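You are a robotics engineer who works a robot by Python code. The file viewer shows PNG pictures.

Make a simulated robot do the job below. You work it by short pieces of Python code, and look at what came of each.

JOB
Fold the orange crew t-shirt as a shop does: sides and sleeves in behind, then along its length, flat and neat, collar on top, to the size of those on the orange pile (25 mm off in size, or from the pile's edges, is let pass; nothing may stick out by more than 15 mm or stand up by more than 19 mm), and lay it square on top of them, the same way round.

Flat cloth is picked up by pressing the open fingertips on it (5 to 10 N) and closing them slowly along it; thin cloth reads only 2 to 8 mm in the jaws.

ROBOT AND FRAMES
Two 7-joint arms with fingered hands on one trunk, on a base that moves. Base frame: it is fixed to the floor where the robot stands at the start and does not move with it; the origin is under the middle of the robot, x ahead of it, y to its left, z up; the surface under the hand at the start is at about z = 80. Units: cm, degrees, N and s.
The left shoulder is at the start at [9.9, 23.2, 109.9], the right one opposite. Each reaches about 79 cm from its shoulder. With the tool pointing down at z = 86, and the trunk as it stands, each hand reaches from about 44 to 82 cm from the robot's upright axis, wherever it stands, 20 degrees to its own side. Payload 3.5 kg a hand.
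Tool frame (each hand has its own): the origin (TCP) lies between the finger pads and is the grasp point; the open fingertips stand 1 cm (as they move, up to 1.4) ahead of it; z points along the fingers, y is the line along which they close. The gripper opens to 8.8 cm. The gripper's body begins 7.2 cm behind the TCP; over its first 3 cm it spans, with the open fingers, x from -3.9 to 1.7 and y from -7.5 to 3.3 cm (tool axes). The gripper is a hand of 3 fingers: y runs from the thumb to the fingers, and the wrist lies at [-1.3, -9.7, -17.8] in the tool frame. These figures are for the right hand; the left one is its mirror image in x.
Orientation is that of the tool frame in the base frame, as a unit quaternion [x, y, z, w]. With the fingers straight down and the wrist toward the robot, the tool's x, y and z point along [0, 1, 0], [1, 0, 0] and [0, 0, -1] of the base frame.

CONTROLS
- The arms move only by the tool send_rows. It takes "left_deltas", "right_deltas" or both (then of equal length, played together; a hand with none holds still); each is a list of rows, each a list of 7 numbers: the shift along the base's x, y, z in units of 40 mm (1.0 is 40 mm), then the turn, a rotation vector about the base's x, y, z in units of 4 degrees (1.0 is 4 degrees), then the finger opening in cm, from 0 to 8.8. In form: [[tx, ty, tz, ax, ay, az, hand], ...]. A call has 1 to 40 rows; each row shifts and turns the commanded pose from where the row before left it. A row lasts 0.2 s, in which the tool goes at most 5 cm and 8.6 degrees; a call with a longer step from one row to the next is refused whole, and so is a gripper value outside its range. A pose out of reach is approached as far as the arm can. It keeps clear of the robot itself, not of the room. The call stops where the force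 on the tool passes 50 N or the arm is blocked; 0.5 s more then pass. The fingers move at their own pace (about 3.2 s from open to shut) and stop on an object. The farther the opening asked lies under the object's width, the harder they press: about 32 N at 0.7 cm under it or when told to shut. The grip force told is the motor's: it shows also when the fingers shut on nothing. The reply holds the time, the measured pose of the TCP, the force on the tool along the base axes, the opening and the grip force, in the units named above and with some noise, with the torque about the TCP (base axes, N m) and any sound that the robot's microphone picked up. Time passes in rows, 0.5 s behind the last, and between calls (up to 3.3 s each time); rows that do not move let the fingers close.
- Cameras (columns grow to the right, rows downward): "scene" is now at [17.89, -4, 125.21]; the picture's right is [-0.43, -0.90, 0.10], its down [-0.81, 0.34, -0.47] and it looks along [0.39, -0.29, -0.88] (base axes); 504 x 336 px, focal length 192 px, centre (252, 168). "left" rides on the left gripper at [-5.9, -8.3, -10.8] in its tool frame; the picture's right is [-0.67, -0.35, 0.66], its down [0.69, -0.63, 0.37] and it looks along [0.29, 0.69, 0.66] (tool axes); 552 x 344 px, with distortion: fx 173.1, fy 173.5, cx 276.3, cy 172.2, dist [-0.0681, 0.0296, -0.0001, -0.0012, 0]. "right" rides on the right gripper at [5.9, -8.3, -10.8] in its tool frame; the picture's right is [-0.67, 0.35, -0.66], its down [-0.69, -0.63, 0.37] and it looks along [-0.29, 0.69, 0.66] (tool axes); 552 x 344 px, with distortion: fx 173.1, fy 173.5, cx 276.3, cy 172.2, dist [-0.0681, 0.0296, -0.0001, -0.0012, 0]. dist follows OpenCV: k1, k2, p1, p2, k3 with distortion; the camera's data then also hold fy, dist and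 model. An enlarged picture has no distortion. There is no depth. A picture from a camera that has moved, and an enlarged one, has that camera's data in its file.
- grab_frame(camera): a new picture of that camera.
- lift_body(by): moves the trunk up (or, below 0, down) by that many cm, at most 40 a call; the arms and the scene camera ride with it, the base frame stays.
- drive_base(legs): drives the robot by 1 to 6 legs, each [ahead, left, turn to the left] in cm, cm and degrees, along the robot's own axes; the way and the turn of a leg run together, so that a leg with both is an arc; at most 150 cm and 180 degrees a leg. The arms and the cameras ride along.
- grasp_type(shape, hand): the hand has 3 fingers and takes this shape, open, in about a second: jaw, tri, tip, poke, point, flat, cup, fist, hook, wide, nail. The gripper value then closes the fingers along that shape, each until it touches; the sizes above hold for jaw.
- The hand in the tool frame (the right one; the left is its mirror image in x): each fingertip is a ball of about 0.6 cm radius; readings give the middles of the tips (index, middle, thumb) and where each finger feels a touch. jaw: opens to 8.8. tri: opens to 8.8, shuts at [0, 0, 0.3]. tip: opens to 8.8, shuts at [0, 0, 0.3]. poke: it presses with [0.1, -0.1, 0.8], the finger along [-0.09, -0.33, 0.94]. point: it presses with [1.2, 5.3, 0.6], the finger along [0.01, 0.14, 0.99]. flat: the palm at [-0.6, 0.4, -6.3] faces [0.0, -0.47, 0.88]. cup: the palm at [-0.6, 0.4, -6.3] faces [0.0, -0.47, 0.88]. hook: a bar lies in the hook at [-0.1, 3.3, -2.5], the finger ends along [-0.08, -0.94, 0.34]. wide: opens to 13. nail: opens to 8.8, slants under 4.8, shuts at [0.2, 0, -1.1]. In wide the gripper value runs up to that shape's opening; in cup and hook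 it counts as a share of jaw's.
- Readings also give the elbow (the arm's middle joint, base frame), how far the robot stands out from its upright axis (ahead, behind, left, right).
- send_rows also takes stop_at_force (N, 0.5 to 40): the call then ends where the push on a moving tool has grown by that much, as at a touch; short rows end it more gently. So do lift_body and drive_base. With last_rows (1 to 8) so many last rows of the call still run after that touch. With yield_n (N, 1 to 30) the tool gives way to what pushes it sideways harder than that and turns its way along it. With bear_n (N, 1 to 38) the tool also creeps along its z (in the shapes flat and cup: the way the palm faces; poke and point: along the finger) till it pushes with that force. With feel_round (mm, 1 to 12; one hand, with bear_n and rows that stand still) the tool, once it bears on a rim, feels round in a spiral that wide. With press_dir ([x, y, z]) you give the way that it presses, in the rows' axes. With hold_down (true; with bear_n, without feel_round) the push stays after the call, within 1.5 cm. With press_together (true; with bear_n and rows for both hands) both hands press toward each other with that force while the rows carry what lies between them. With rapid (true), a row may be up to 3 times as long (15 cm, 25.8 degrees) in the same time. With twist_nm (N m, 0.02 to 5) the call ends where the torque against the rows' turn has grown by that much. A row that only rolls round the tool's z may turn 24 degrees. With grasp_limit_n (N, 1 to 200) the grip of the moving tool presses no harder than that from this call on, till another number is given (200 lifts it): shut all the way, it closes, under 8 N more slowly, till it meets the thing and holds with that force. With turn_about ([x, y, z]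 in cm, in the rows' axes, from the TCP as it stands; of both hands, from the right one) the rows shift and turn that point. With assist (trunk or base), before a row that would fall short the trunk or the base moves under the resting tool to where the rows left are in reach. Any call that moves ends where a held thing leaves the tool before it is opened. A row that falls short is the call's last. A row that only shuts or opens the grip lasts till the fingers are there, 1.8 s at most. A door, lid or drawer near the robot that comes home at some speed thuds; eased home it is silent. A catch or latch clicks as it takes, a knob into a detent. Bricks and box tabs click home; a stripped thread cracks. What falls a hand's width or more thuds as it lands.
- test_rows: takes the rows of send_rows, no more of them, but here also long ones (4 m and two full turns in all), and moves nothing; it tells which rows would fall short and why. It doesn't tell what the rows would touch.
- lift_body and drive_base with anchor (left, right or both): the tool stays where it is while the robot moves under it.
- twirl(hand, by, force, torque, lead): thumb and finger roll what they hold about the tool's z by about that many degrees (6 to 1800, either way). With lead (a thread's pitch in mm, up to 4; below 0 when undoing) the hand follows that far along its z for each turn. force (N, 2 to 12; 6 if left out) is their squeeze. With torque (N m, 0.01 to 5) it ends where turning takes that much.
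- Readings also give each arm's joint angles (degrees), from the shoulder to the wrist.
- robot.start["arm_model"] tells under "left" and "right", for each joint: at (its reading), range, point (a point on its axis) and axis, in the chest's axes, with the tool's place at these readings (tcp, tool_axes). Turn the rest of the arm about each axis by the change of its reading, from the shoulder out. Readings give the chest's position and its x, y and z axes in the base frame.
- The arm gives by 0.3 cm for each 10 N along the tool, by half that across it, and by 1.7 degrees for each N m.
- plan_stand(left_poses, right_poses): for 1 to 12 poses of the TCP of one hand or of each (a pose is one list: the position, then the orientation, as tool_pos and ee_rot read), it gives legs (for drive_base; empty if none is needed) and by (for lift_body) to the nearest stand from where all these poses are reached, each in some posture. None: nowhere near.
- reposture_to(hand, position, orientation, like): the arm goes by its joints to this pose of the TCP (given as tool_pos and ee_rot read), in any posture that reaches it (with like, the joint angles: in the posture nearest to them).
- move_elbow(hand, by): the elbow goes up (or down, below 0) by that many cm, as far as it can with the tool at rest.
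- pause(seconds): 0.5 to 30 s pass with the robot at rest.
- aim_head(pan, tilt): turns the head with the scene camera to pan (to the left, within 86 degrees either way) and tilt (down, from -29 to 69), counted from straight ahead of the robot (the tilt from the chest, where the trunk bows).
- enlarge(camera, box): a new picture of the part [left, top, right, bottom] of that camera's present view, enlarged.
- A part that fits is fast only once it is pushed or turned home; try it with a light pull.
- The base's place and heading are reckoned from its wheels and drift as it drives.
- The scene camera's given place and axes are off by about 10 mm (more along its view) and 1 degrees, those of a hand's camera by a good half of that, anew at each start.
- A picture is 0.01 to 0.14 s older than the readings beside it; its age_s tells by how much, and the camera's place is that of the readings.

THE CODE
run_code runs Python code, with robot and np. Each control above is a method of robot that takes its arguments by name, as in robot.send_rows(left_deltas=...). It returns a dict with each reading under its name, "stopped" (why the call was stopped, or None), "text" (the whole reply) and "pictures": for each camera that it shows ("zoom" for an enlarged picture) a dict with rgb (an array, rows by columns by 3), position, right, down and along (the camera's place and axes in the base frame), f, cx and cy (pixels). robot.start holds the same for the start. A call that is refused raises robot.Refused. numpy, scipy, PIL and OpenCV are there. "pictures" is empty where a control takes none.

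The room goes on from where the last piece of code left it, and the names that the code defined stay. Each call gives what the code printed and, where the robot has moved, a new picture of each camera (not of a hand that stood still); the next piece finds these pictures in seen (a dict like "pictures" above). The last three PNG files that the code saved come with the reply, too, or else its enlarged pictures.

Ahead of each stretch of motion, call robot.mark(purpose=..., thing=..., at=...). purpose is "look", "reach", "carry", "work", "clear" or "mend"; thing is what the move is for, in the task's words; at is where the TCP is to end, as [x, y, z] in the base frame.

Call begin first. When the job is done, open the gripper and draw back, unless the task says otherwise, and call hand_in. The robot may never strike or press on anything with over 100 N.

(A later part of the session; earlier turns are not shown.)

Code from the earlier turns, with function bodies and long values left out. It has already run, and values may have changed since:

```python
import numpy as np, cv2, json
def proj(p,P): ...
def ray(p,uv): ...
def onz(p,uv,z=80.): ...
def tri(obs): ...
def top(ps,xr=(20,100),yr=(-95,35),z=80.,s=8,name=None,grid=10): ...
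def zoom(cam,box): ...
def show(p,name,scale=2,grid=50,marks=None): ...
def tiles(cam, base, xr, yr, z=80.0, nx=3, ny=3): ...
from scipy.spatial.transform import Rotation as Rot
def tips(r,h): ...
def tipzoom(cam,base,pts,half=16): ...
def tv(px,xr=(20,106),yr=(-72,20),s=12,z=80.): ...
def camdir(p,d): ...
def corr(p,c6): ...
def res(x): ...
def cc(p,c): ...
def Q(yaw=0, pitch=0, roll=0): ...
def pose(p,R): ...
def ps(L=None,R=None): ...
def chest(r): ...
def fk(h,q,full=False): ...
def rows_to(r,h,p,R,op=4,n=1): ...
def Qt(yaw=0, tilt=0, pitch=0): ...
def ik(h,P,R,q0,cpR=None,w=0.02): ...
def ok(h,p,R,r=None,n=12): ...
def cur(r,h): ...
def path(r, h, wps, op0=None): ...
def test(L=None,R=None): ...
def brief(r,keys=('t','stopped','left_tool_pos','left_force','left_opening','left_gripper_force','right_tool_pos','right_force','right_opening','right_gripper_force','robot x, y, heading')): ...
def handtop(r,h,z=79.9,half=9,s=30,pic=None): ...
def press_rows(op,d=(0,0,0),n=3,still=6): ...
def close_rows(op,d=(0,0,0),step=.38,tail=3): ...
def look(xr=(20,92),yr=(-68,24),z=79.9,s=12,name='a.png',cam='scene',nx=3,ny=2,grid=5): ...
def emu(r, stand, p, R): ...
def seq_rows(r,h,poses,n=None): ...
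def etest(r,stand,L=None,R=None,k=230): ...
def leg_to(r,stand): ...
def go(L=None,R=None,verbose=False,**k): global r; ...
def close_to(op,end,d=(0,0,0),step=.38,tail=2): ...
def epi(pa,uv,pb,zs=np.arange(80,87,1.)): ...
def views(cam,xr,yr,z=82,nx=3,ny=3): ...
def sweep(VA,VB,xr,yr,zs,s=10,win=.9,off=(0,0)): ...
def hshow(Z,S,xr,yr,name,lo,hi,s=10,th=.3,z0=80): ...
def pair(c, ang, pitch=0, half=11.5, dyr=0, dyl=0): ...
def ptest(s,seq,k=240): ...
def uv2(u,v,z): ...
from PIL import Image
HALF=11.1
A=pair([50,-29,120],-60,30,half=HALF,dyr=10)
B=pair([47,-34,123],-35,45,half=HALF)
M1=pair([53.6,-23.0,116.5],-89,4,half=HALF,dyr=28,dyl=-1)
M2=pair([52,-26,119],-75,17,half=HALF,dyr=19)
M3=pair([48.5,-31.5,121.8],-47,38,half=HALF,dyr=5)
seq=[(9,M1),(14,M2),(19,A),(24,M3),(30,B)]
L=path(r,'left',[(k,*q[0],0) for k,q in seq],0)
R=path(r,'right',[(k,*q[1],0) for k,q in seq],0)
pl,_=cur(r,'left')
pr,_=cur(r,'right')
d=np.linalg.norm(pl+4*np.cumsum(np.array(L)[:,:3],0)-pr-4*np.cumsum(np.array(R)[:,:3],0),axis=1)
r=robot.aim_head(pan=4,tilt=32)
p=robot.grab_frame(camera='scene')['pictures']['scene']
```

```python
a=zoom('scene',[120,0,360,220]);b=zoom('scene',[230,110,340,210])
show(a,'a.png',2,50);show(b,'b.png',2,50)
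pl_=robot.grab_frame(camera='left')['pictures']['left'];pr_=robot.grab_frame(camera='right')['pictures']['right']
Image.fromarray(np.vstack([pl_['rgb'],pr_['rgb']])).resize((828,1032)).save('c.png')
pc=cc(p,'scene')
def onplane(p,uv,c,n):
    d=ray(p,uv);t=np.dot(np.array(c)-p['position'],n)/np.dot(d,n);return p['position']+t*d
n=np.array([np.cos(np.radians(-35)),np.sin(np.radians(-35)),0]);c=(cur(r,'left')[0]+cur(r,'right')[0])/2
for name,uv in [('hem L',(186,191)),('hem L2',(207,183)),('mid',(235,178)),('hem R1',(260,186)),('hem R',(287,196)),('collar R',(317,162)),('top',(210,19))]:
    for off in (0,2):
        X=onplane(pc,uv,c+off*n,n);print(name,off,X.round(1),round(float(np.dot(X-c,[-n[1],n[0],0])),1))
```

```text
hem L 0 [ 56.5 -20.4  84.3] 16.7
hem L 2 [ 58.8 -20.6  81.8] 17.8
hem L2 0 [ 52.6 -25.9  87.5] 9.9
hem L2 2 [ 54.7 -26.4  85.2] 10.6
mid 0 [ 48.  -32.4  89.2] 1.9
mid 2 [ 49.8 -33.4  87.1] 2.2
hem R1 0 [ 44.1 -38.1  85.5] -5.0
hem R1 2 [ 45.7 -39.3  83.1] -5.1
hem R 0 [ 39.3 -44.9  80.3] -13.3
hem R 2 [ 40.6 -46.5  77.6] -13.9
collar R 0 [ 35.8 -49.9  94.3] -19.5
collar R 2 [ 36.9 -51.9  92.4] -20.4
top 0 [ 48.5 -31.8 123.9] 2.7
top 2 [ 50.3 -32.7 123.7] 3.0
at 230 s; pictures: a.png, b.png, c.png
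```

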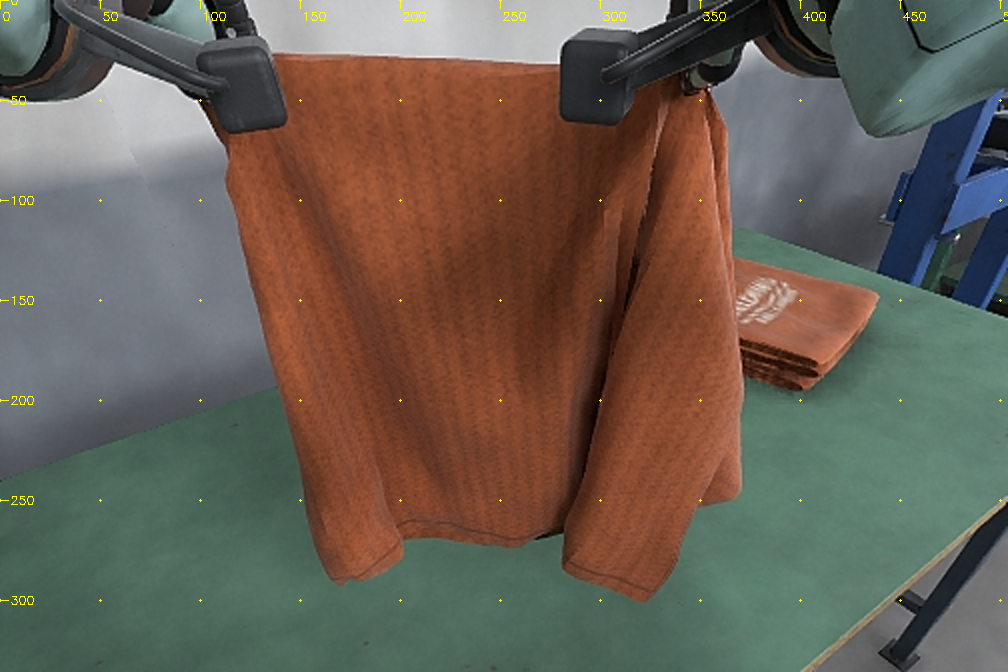

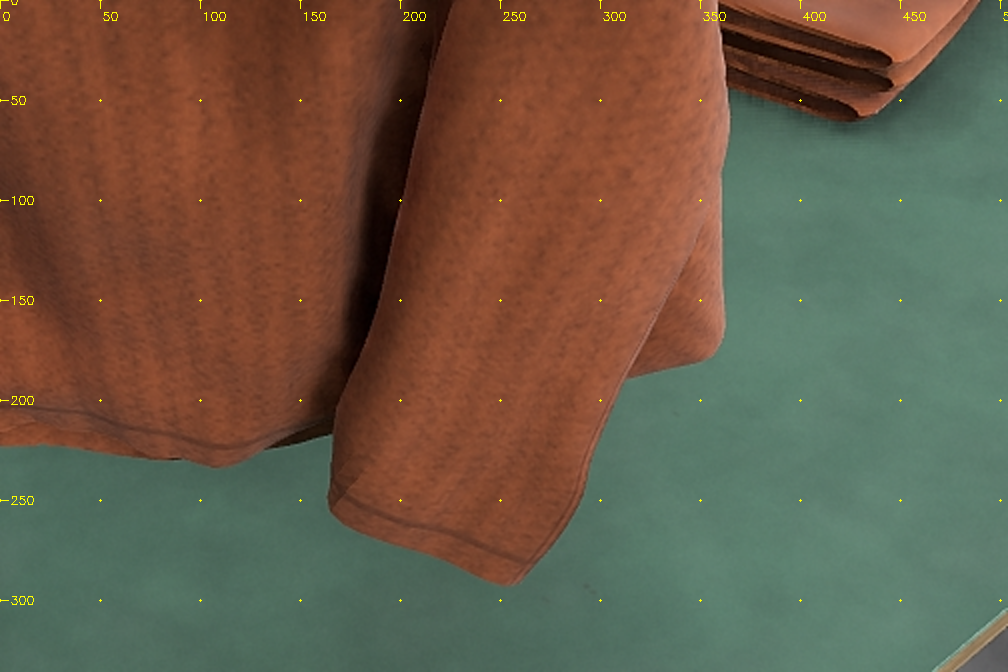

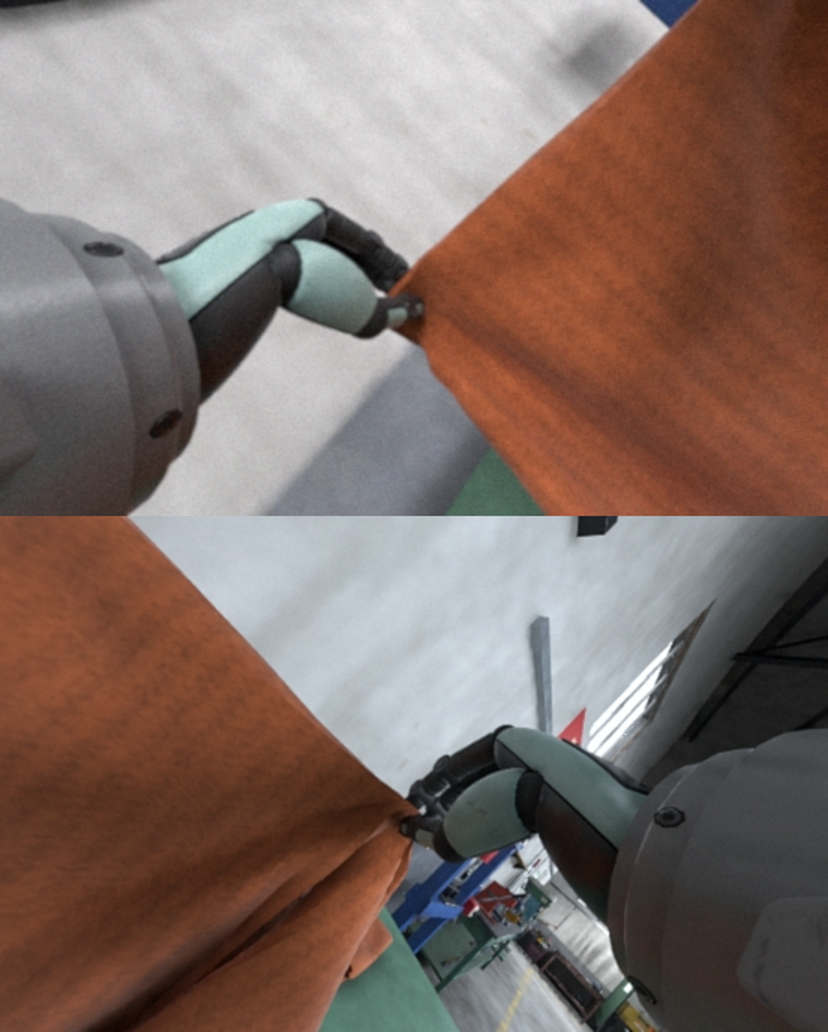

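```python
seq=[pair(uv2(48,-107,125),13,50,half=HALF),pair(uv2(60,-116,124),17,55,half=HALF),pair(uv2(60,-116,117),17,55,half=HALF),pair(uv2(45,-116,105),17,50,half=HALF),pair(uv2(32,-116,91),17,40,half=HALF),pair(uv2(26,-116,87),17,35,half=HALF),pair(uv2(22,-116,89),17,35,half=HALF)]
for s in [(9,-92,3),(10,-92,3),(10,-92,0),(10,-92,6)]:
    ptest(s,seq)
print(leg_to(r,(10,-92,3)))
```

```text
(9, -92, 3) ['every row is in reach']
(10, -92, 3) ['every row is in reach']
(10, -92, 0) ['every row is in reach']
(10, -92, 6) ['every row is in reach']
[39.04696439953943, -82.4363440331627, 43.7]
at 230 s; pictures: scene
```

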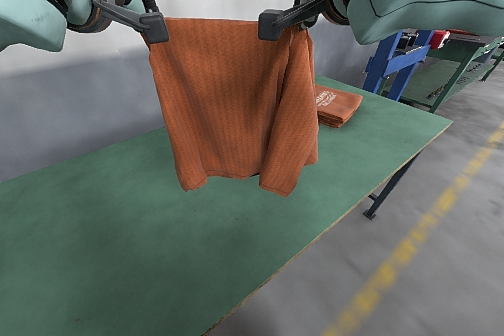

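```python
robot.mark(purpose='carry',thing='folded orange t-shirt',at=[63,-70.5,123])
r=robot.drive_base(legs=[leg_to(r,(9.5,-92,3))]);print(r['text'])
p=robot.grab_frame(camera='scene')['pictures']['scene'];show(p,'s.png',2,0)
```

```text
t: 235.2
left_tool_pos: [64.48, -67.31, 123.15]
left_ee_rot: [0.589, 0.712, 0.295, 0.243]
left_force: [0.3, 1.3, -1.2]
left_moment: [0.07, -0.18, -0.24]
left_opening: 0.98
left_gripper_force: 18.2
left_shape: jaw
left_fingertips: [[-0.34, 0.99, 0.2], [0.86, 1.08, 0.28], [0.31, -0.64, 0.05]]
left_joint angles: [108.3, 76.1, -51.0, 126.3, 78.9, -110.5, 110.2]
left_elbow: [36.7, -43.9, 120.0]
right_tool_pos: [68.67, -89.14, 123.04]
right_ee_rot: [0.587, 0.713, 0.295, 0.244]
right_force: [0.3, -1.2, 0.9]
right_moment: [0.16, 0.24, 0.14]
right_opening: 0.54
right_gripper_force: 17.6
right_shape: jaw
right_fingertips: [[0.58, 0.52, 0.13], [-0.94, 0.37, 0.08], [0.01, -0.37, 0.01]]
right_joint angles: [126.8, 57.1, -72.6, 114.1, 72.3, -98.4, 115.1]
right_elbow: [48.2, -122.8, 125.5]
trunk travel left (down, up): [-16.5, 28.9]
robot x, y, heading: [12.12, -90.67, 5.1]
stands out: [58.0, 26.0, 52.0, 40.0]
chest position: [16.1, -90.47, 108.42]
chest axes: [[0.9711, 0.0875, -0.2219], [-0.0901, 0.9959, -0.0015], [0.2208, 0.0215, 0.9751]]
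head pan, tilt: [4.1, 31.9]
cut short: leg 1
at 235 s; pictures: scene, right, left, s.png
```

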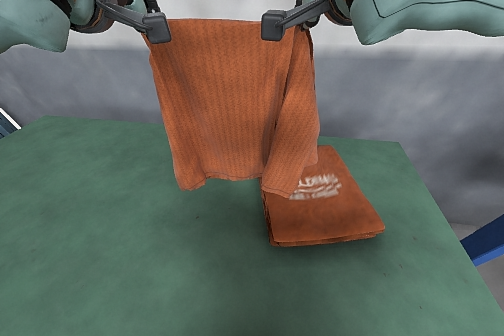

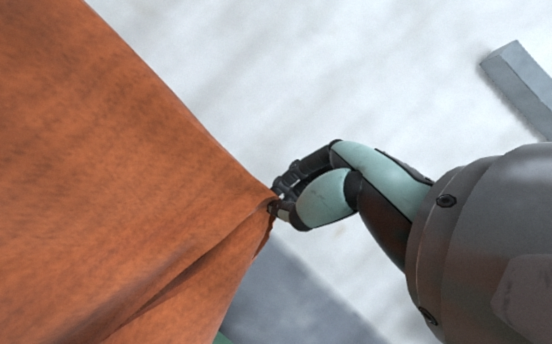

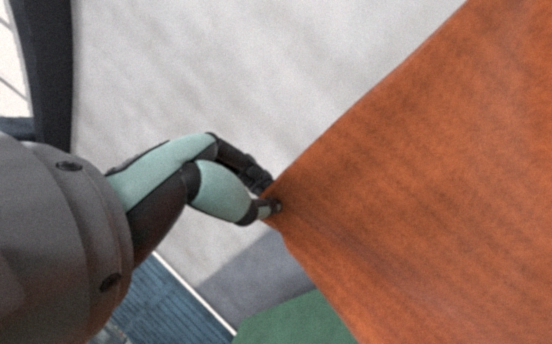

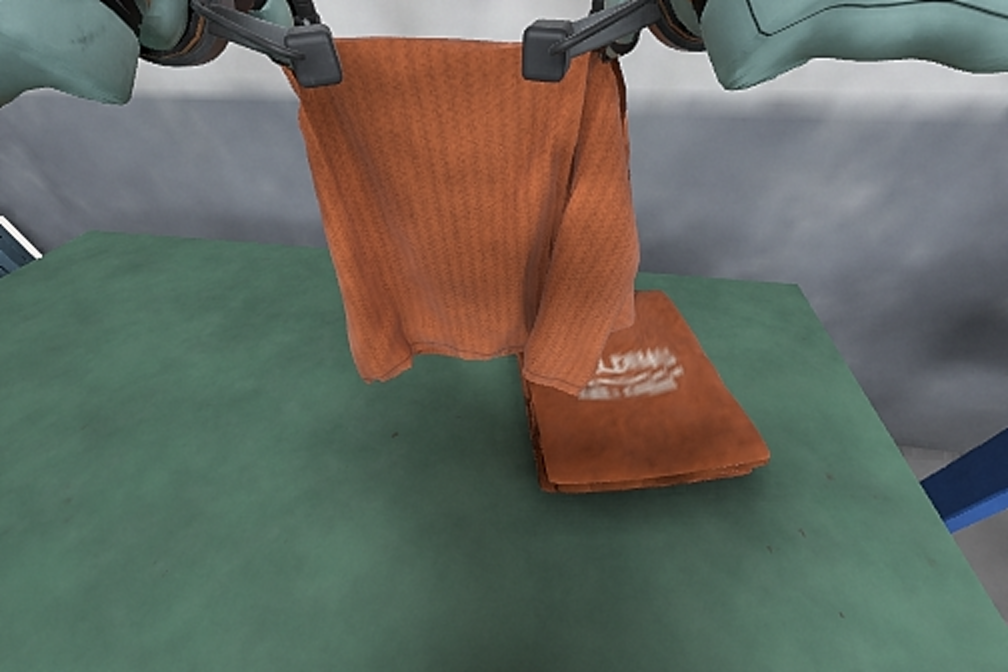

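```python
print({k:v for k,v in r.items() if k not in('text','pictures') and ('stop' in k or 'cut' in k or 'sound' in k or 'hear' in k)}, list(r.keys()))
def topuv(ps,ur=(15,70),vr=(-142,-90),z=85,s=16,name='a.png',grid=5,ang=17):
    # top view in the pile's axes
    Rz=Rot.from_euler('z',-ang,degrees=True);qs=[]
    for p in ps:
        q=dict(p)
        for k in('position','right','down','along'): q[k]=Rz.apply(np.array(p[k],float))
        qs.append(q)
    return top(qs,xr=ur,yr=vr,z=z,s=s,name=name,grid=grid)
def touv(X,ang=17): return Rot.from_euler('z',-ang,degrees=True).apply(np.array(X,float))
V=views('scene',(50,100),(-125,-70),z=84,nx=2,ny=2)
topuv(V,z=85,name='a.png')
a=zoom('scene',[250,135,400,255]);show(a,'b.png',2,50)
PILE0=V
```

```text
{'stopped': None, 'cut short': 'leg 1'} ['stopped', 'text', 't', 'left_tool_pos', 'left_ee_rot', 'left_force', 'left_moment', 'left_opening', 'left_gripper_force', 'left_shape', 'left_fingertips', 'left_joint angles', 'left_elbow', 'right_tool_pos', 'right_ee_rot', 'right_force', 'right_moment', 'right_opening', 'right_gripper_force', 'right_shape', 'right_fingertips', 'right_joint angles', 'right_elbow', 'trunk travel left (down, up)', 'robot x, y, heading', 'stands out', 'chest position', 'chest axes', 'head pan, tilt', 'cut short', 'pictures']
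at 237 s; pictures: a.png, b.png
```

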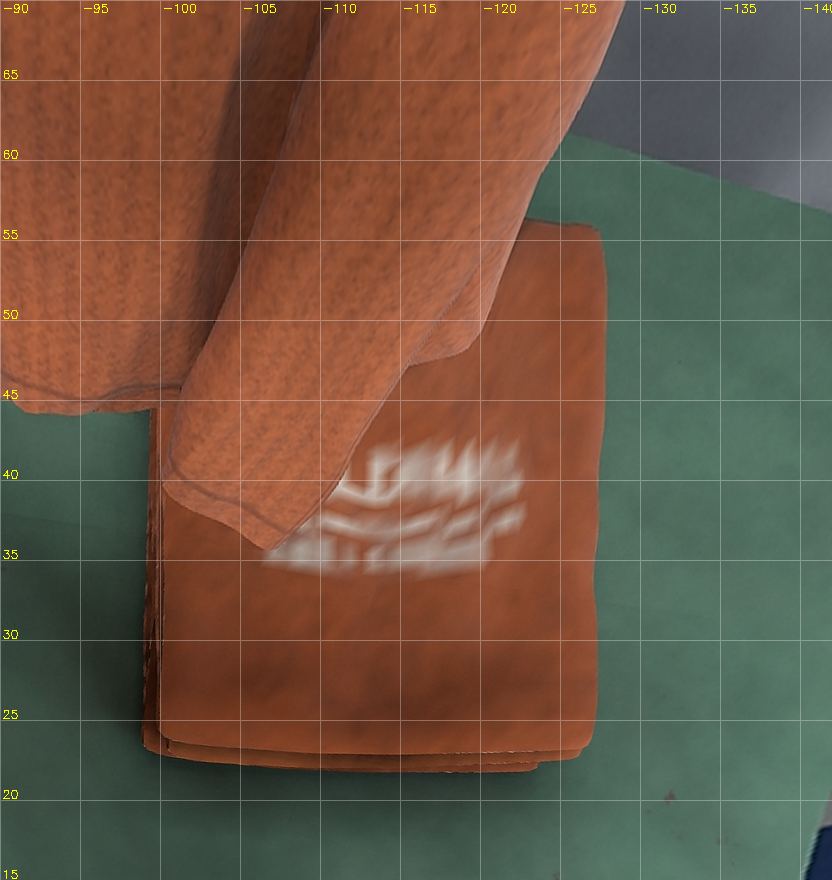

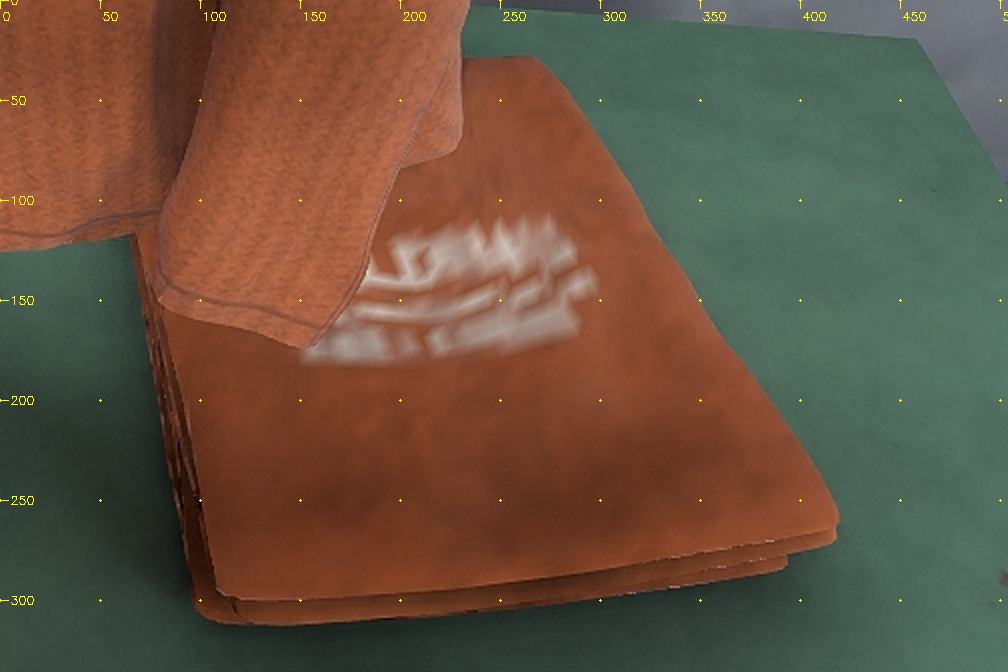

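```python
a1=zoom('scene',[258,205,318,255]);a2=zoom('scene',[335,205,395,255]);a3=zoom('scene',[300,135,360,185])
print(a1['rgb'].shape)
ims=[]
for q in (a1,a2):
    show(q,'tmp.png',2,50);ims.append(np.array(Image.open('tmp.png')))
import os;os.remove('tmp.png')
Image.fromarray(np.vstack(ims)).save('a.png')
show(a3,'b.png',2,50)
topuv(V,z=80.3,name='c.png',ur=(18,50),vr=(-135,-95),s=22)
print(touv(cc(a1,'scene')['position']))
```

```text
(336, 504, 3)
[  5.28719139 -93.29214002 128.10117573]
at 237 s; pictures: a.png, b.png, c.png
```

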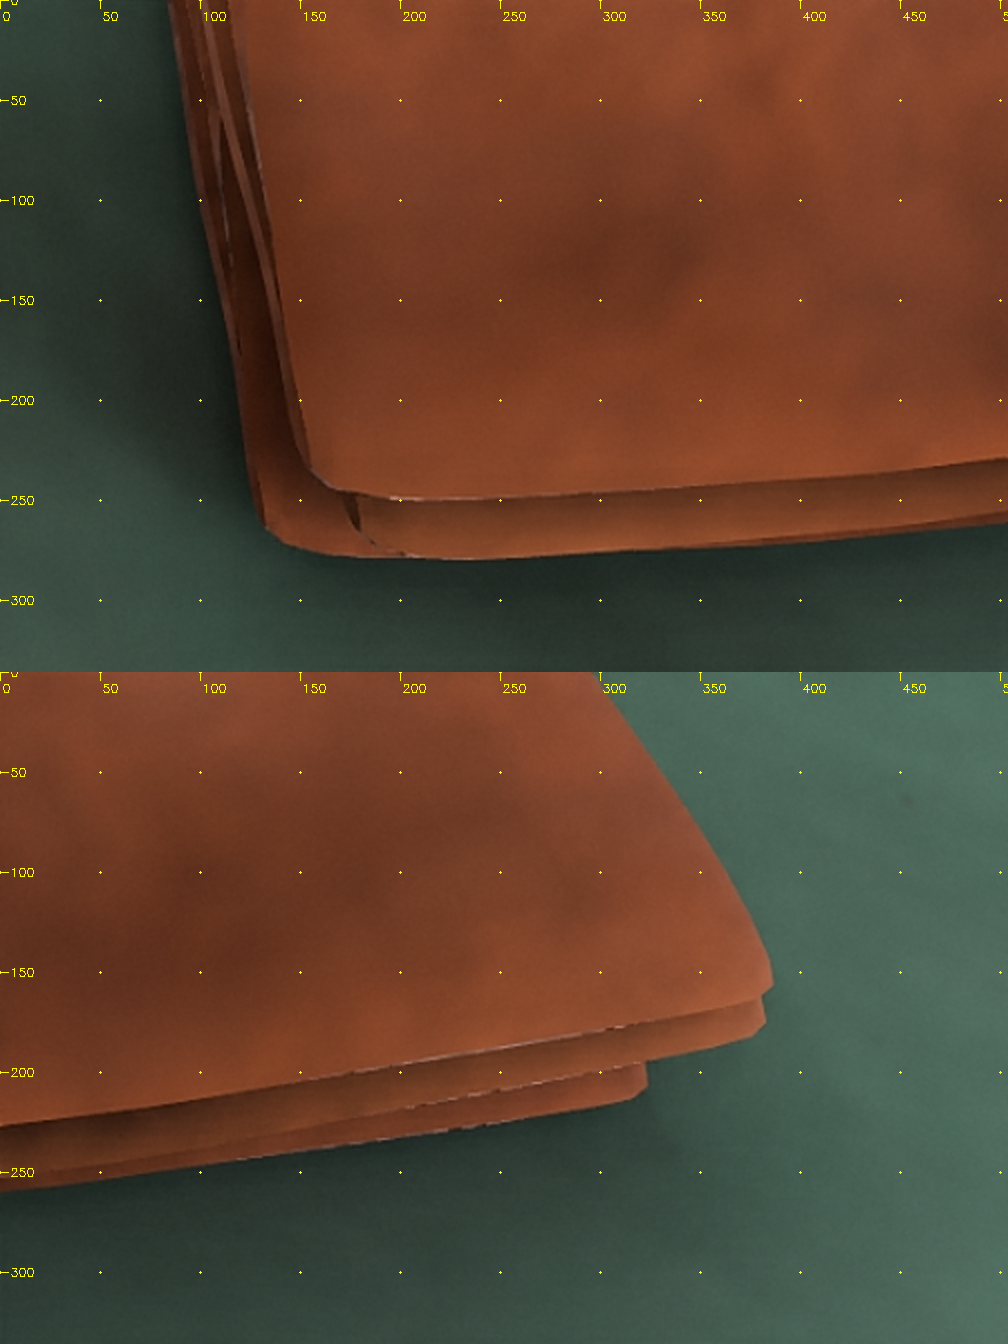

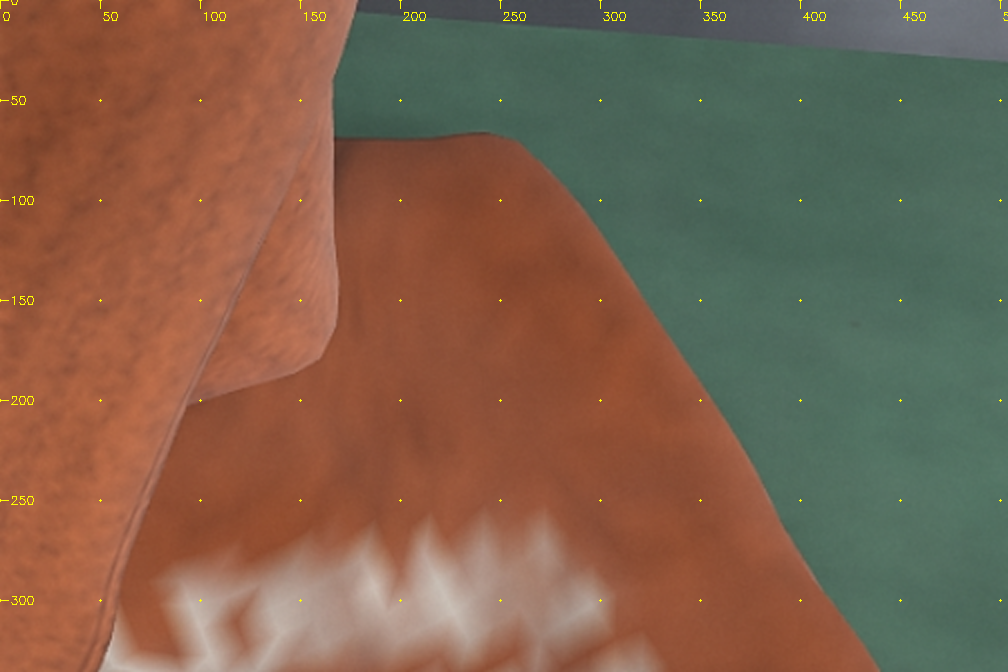

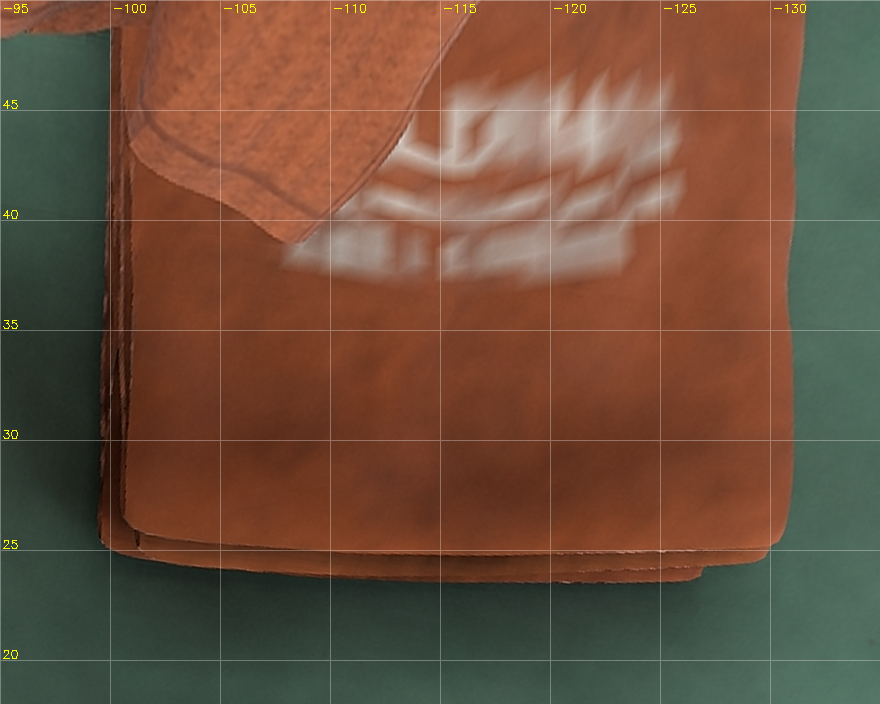

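```python
prc=cc(pr_,'right')
for uv in [(232,308),(261,285),(247,297)]:
    X,e=tri([(pc,(317,162)),(prc,uv)]);print(uv,X.round(1),e,'lat',round(float(np.dot(X-c,[-n[1],n[0],0])),1),'off',round(float(np.dot(X-c,n)),1))
show(pr_,'a.png',2,50)
q=robot.grab_frame(camera='right')['pictures']['right'];show(q,'b.png',2,50)
q2=zoom('scene',[260,10,360,200]);show(q2,'c.png',3,0)
```

```text
(232, 308) [ 27.7 -28.7 120.6] [6.31, 6.31] lat -6.7 off -18.8
(261, 285) [ 23.9 -19.7 126.8] [6.0, 6.0] lat -1.5 off -27.0
(247, 297) [ 24.9 -22.2 125.5] [6.21, 6.21] lat -3.0 off -24.8
at 237 s; pictures: a.png, b.png, c.png
```

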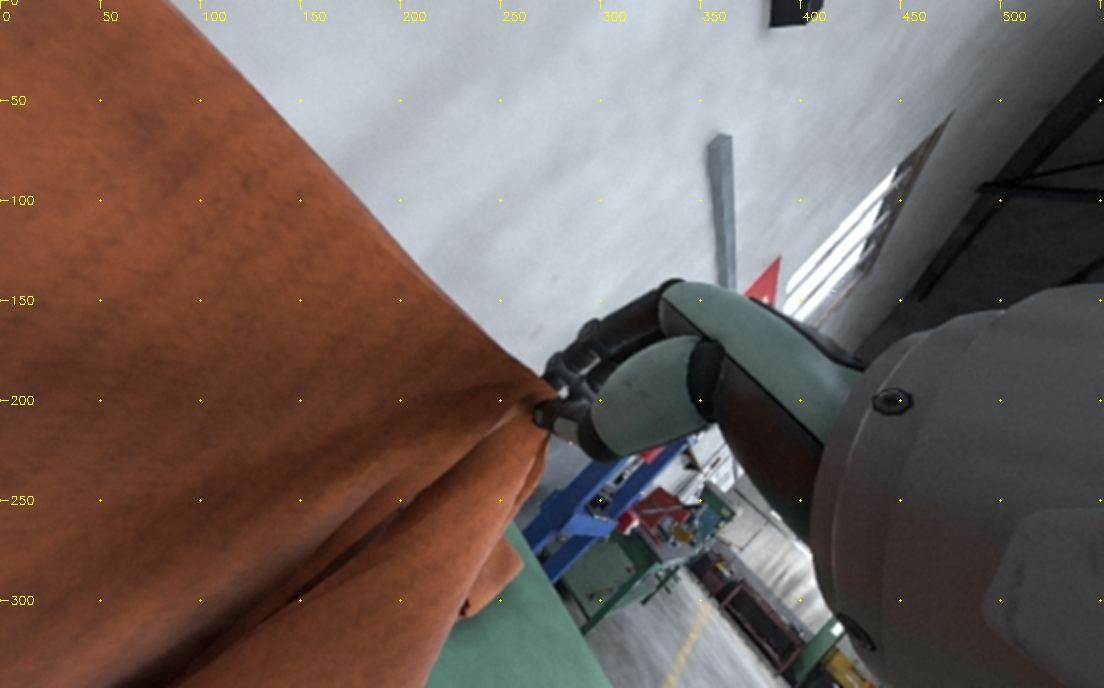

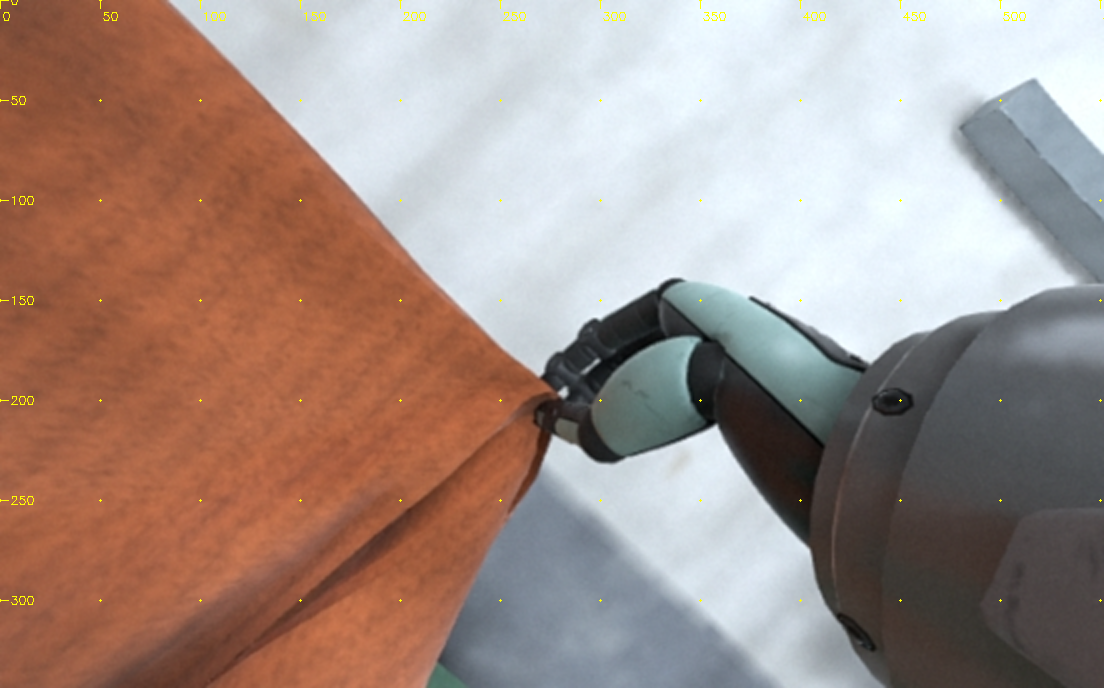

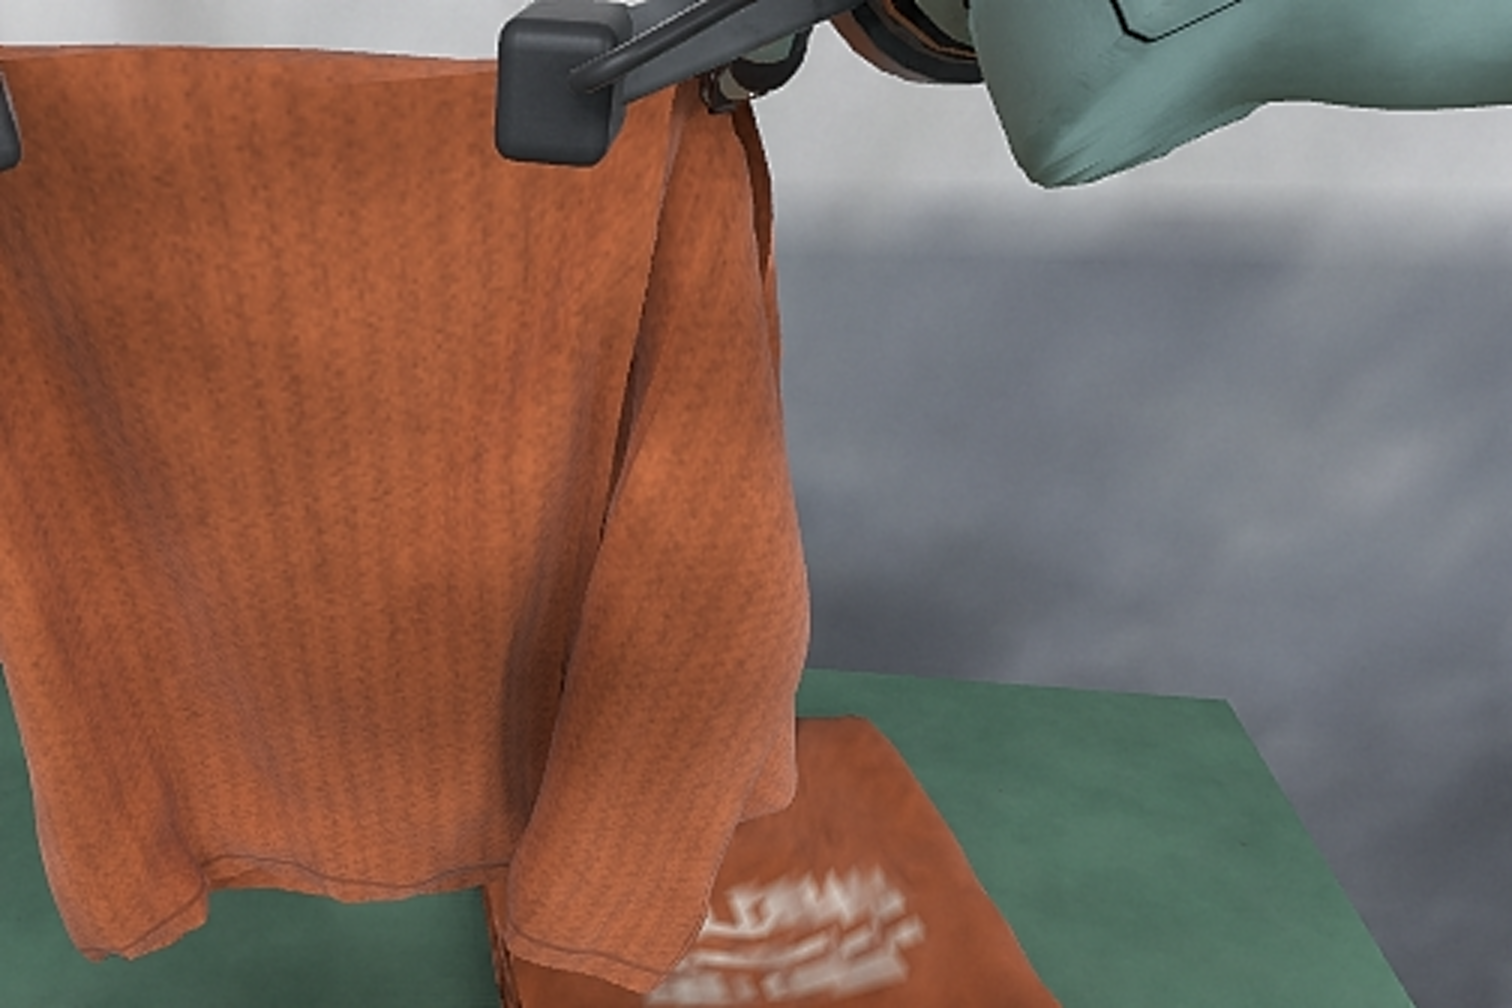

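```python
p=robot.grab_frame(camera='scene')['pictures']['scene']
Z=[zoom('scene',b) for b in ([165,140,245,205],[235,140,325,205],[260,90,340,170])]
VV=[cc(q,'scene') for q in [p]+Z]
topuv(VV,ur=(25,60),vr=(-125,-72),z=88.5,s=20,name='a.png')
show(Z[1],'b.png',3,0);show(Z[0],'c.png',3,0)
print(touv(r['left_tool_pos']),touv(r['right_tool_pos']))
```

```text
[ 41.98299122 -83.22100064 123.15      ] [  39.60743383 -105.32217091  123.04      ]
at 237 s; pictures: a.png, b.png, c.png
```

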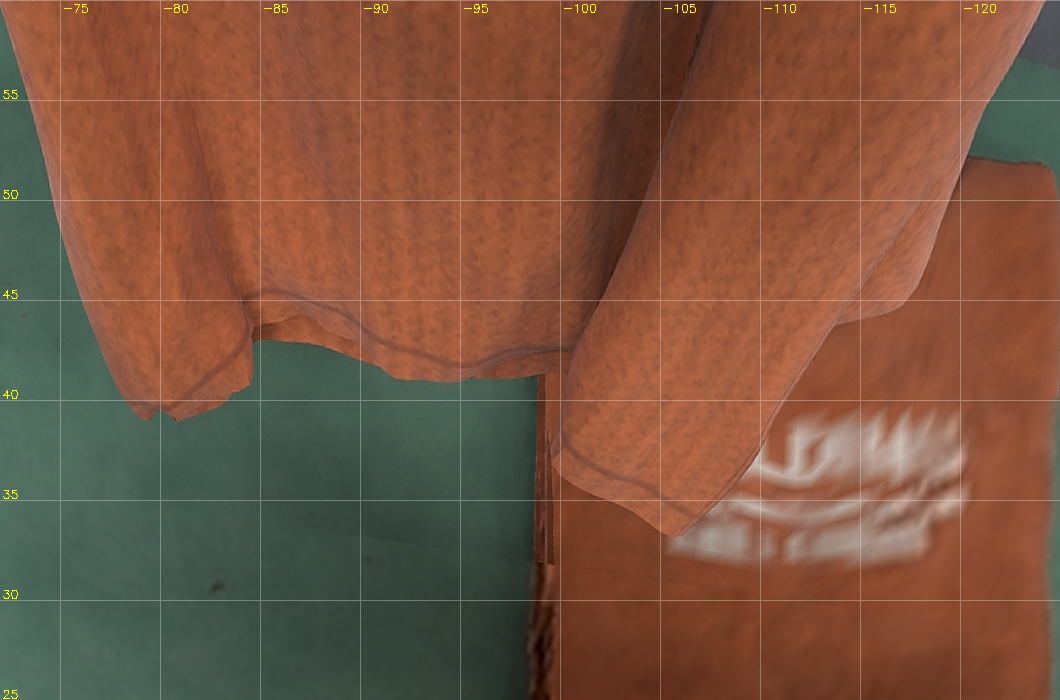

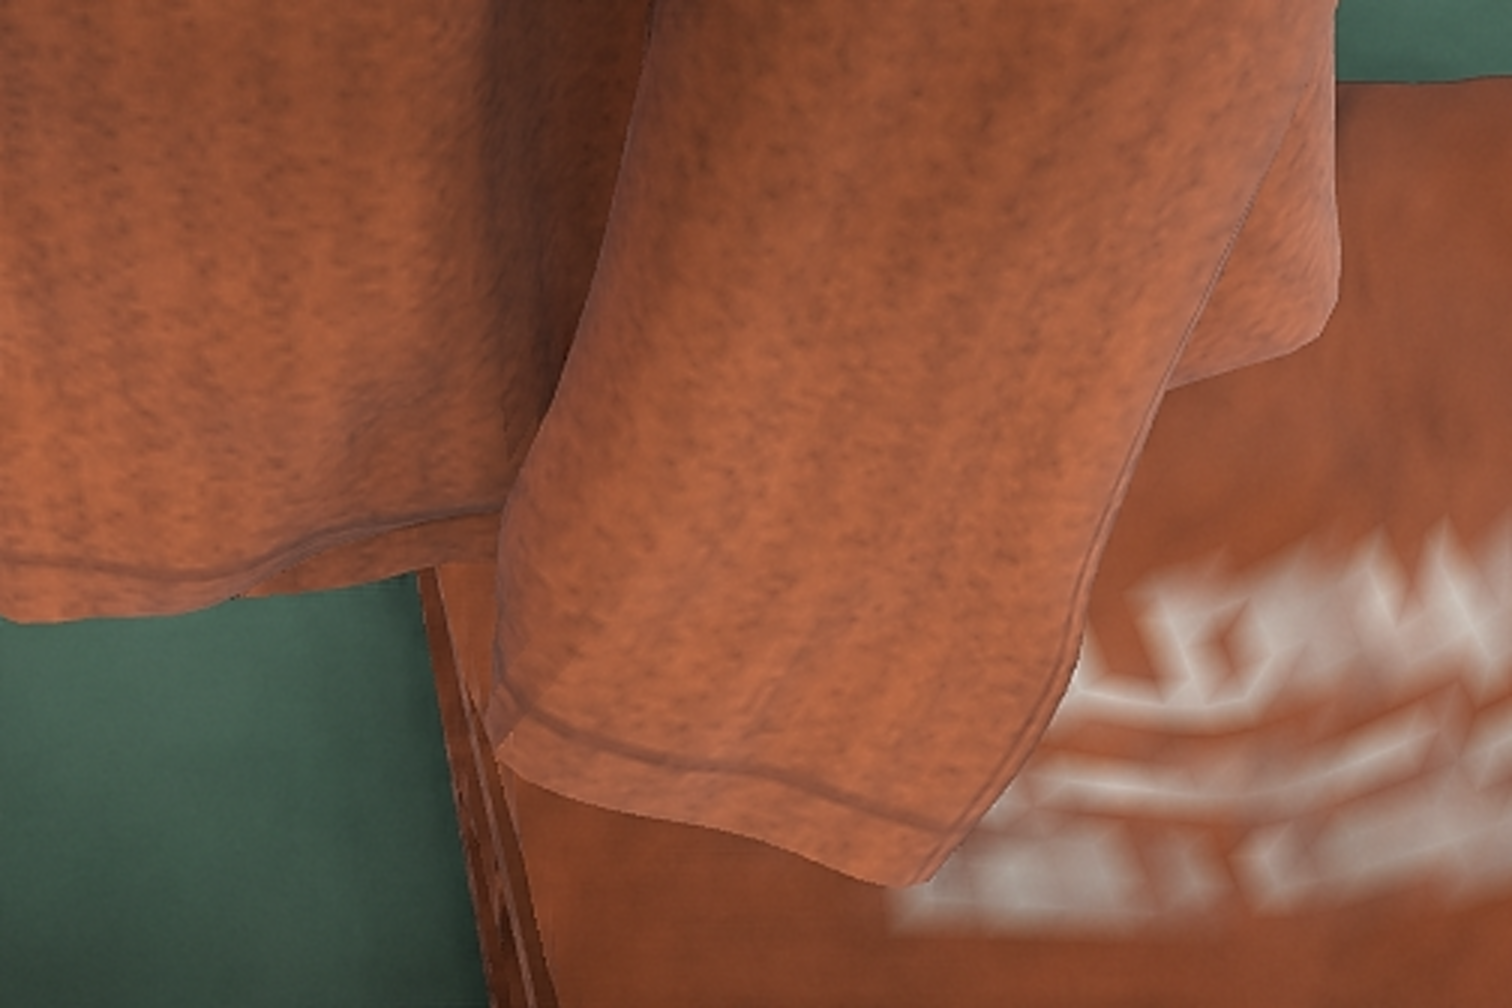

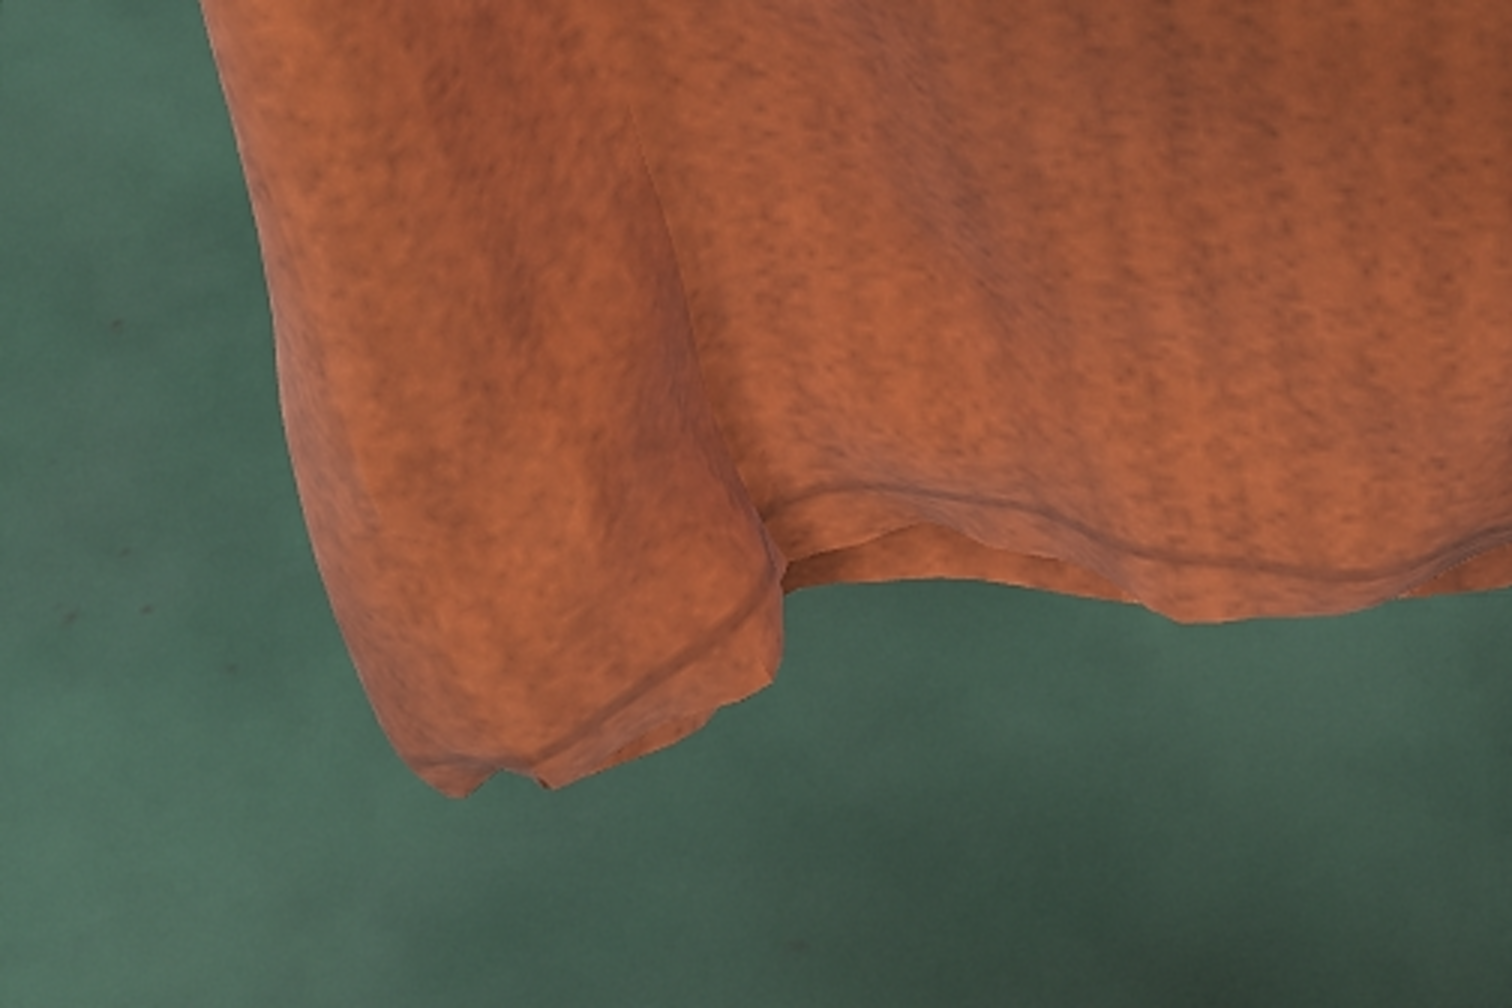

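```python
def pairpath(seq,op=0):
    L=path(r,'left',[(k,*q[0],op) for k,q in seq],op);R=path(r,'right',[(k,*q[1],op) for k,q in seq],op)
    pl,_=cur(r,'left');pr,_=cur(r,'right')
    d=np.linalg.norm(pl+4*np.cumsum(np.array(L)[:,:3],0)-pr-4*np.cumsum(np.array(R)[:,:3],0),axis=1);print('sep',d.min().round(1),d.max().round(1))
    return L,R
for pit,dyr,dyl in [(15,35,-15),(5,35,-15),(0,45,-20),(-10,40,-20)]:
    L,R=pairpath([(12,pair(uv2(43,-96,124),17,pit,half=HALF,dyr=dyr,dyl=dyl))]);print(pit,dyr,robot.test_rows(left_deltas=L,right_deltas=R)['text'].split('\n')[0][:300])
for pit,dyr,dyl in [(30,35,-15),(20,35,-15),(10,35,-15)]:
  for z in (124,119):
    L,R=pairpath([(20,pair(uv2(59,-114,z),17,pit,half=HALF,dyr=dyr,dyl=dyl))]);print(pit,z,robot.test_rows(left_deltas=L,right_deltas=R)['text'].split('\n')[0][:300])
```

```text
sep 22.2 22.2
15 35 every row is in reach
sep 22.2 22.2
5 35 every row is in reach
sep 22.2 22.2
0 45 every row is in reach
sep 22.2 22.2
-10 40 every row is in reach
sep 22.2 22.2
30 124 right hand would fall short: row 17, 18, 19 (row 17: the arm is stretched; short by 1.2 cm and 2.0 degrees; no clear posture reaches the last pose from here; it does with the base 20.0 cm ahead and 0.0 to the left; with assist the robot looks for a place from which the rows are in reach)
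sep 22.2 22.2
30 119 right hand would fall short: row 17, 18, 19 (row 17: the arm is stretched; short by 0.3 cm and 1.0 degrees; no clear posture reaches the last pose from here; it does with the base 10.0 cm ahead and 0.0 to the left; it does with the tool turned by [5.0, -28.0, -11.0] degrees about the base axes; with
sep 22.2 22.2
20 124 right hand would fall short: row 16, 17, 18, 19 (row 16: the arm is stretched; short by 1.4 cm and 2.0 degrees; no clear posture reaches the last pose from here; it does with the base 20.0 cm ahead and 0.0 to the left; with assist the robot looks for a place from which the rows are in reach)
sep 22.2 22.2
20 119 right hand would fall short: row 17, 18, 19 (row 17: the arm is stretched; short by 1.2 cm and 2.0 degrees; no clear posture reaches the last pose from here; it does with the base 20.0 cm ahead and 0.0 to the left; with assist the robot looks for a place from which the rows are in reach)
sep 22.2 22.2
10 124 left hand would fall short: row 17, 18, 19 (row 17: the arm is stretched; short by 0.9 cm and 1.0 degrees; no clear posture reaches the last pose from here; it does with the base 10.0 cm ahead and 0.0 to the left and the trunk moved by 15.0; it does with the tool turned by [1.0, -30.0, 0.0] degrees 
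sep 22.2 22.2
10 119 left hand would fall short: row 19 (row 19: the arm is stretched; short by 0.8 cm and 2.0 degrees; no clear posture reaches the last pose from here; it does with the base 10.0 cm ahead and 0.0 to the left; it does with the tool turned by [1.0, -30.0, 0.0] degrees about the base axes; with assist the
at 237 s; pictures: scene
```

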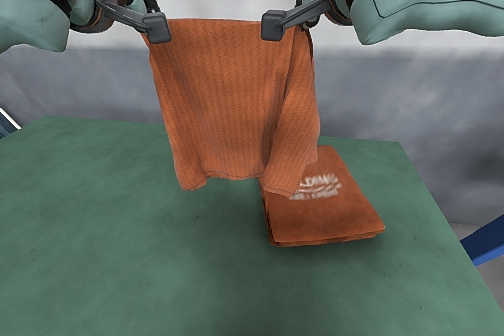

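```python
P=pair(uv2(44,-96,124.5),17,10,half=HALF,dyr=35,dyl=-15)
robot.mark(purpose='mend',thing='curled side of the hanging orange t-shirt',at=list(map(float,P[1][0])))
L,R=pairpath([(12,P)]);go(L,R,grasp_limit_n=18)
q=zoom('scene',[130,0,370,215]);show(q,'a.png',3,0)
```

```text
sep 22.2 22.2
t: 240.9 | stopped: None | left_tool_pos: [66.99, -68.43, 124.5] | left_force: [-0.3, -0.6, -1.4] | left_opening: 0.94 | left_gripper_force: 18.3 | right_tool_pos: [73.48, -89.58, 124.44] | right_force: [-1.5, -1.6, -1.7] | right_opening: 0.54 | right_gripper_force: 17.8 | robot x, y, heading: [12.12, -90.67, 5.1]
at 241 s; pictures: scene, right, left, a.png
```

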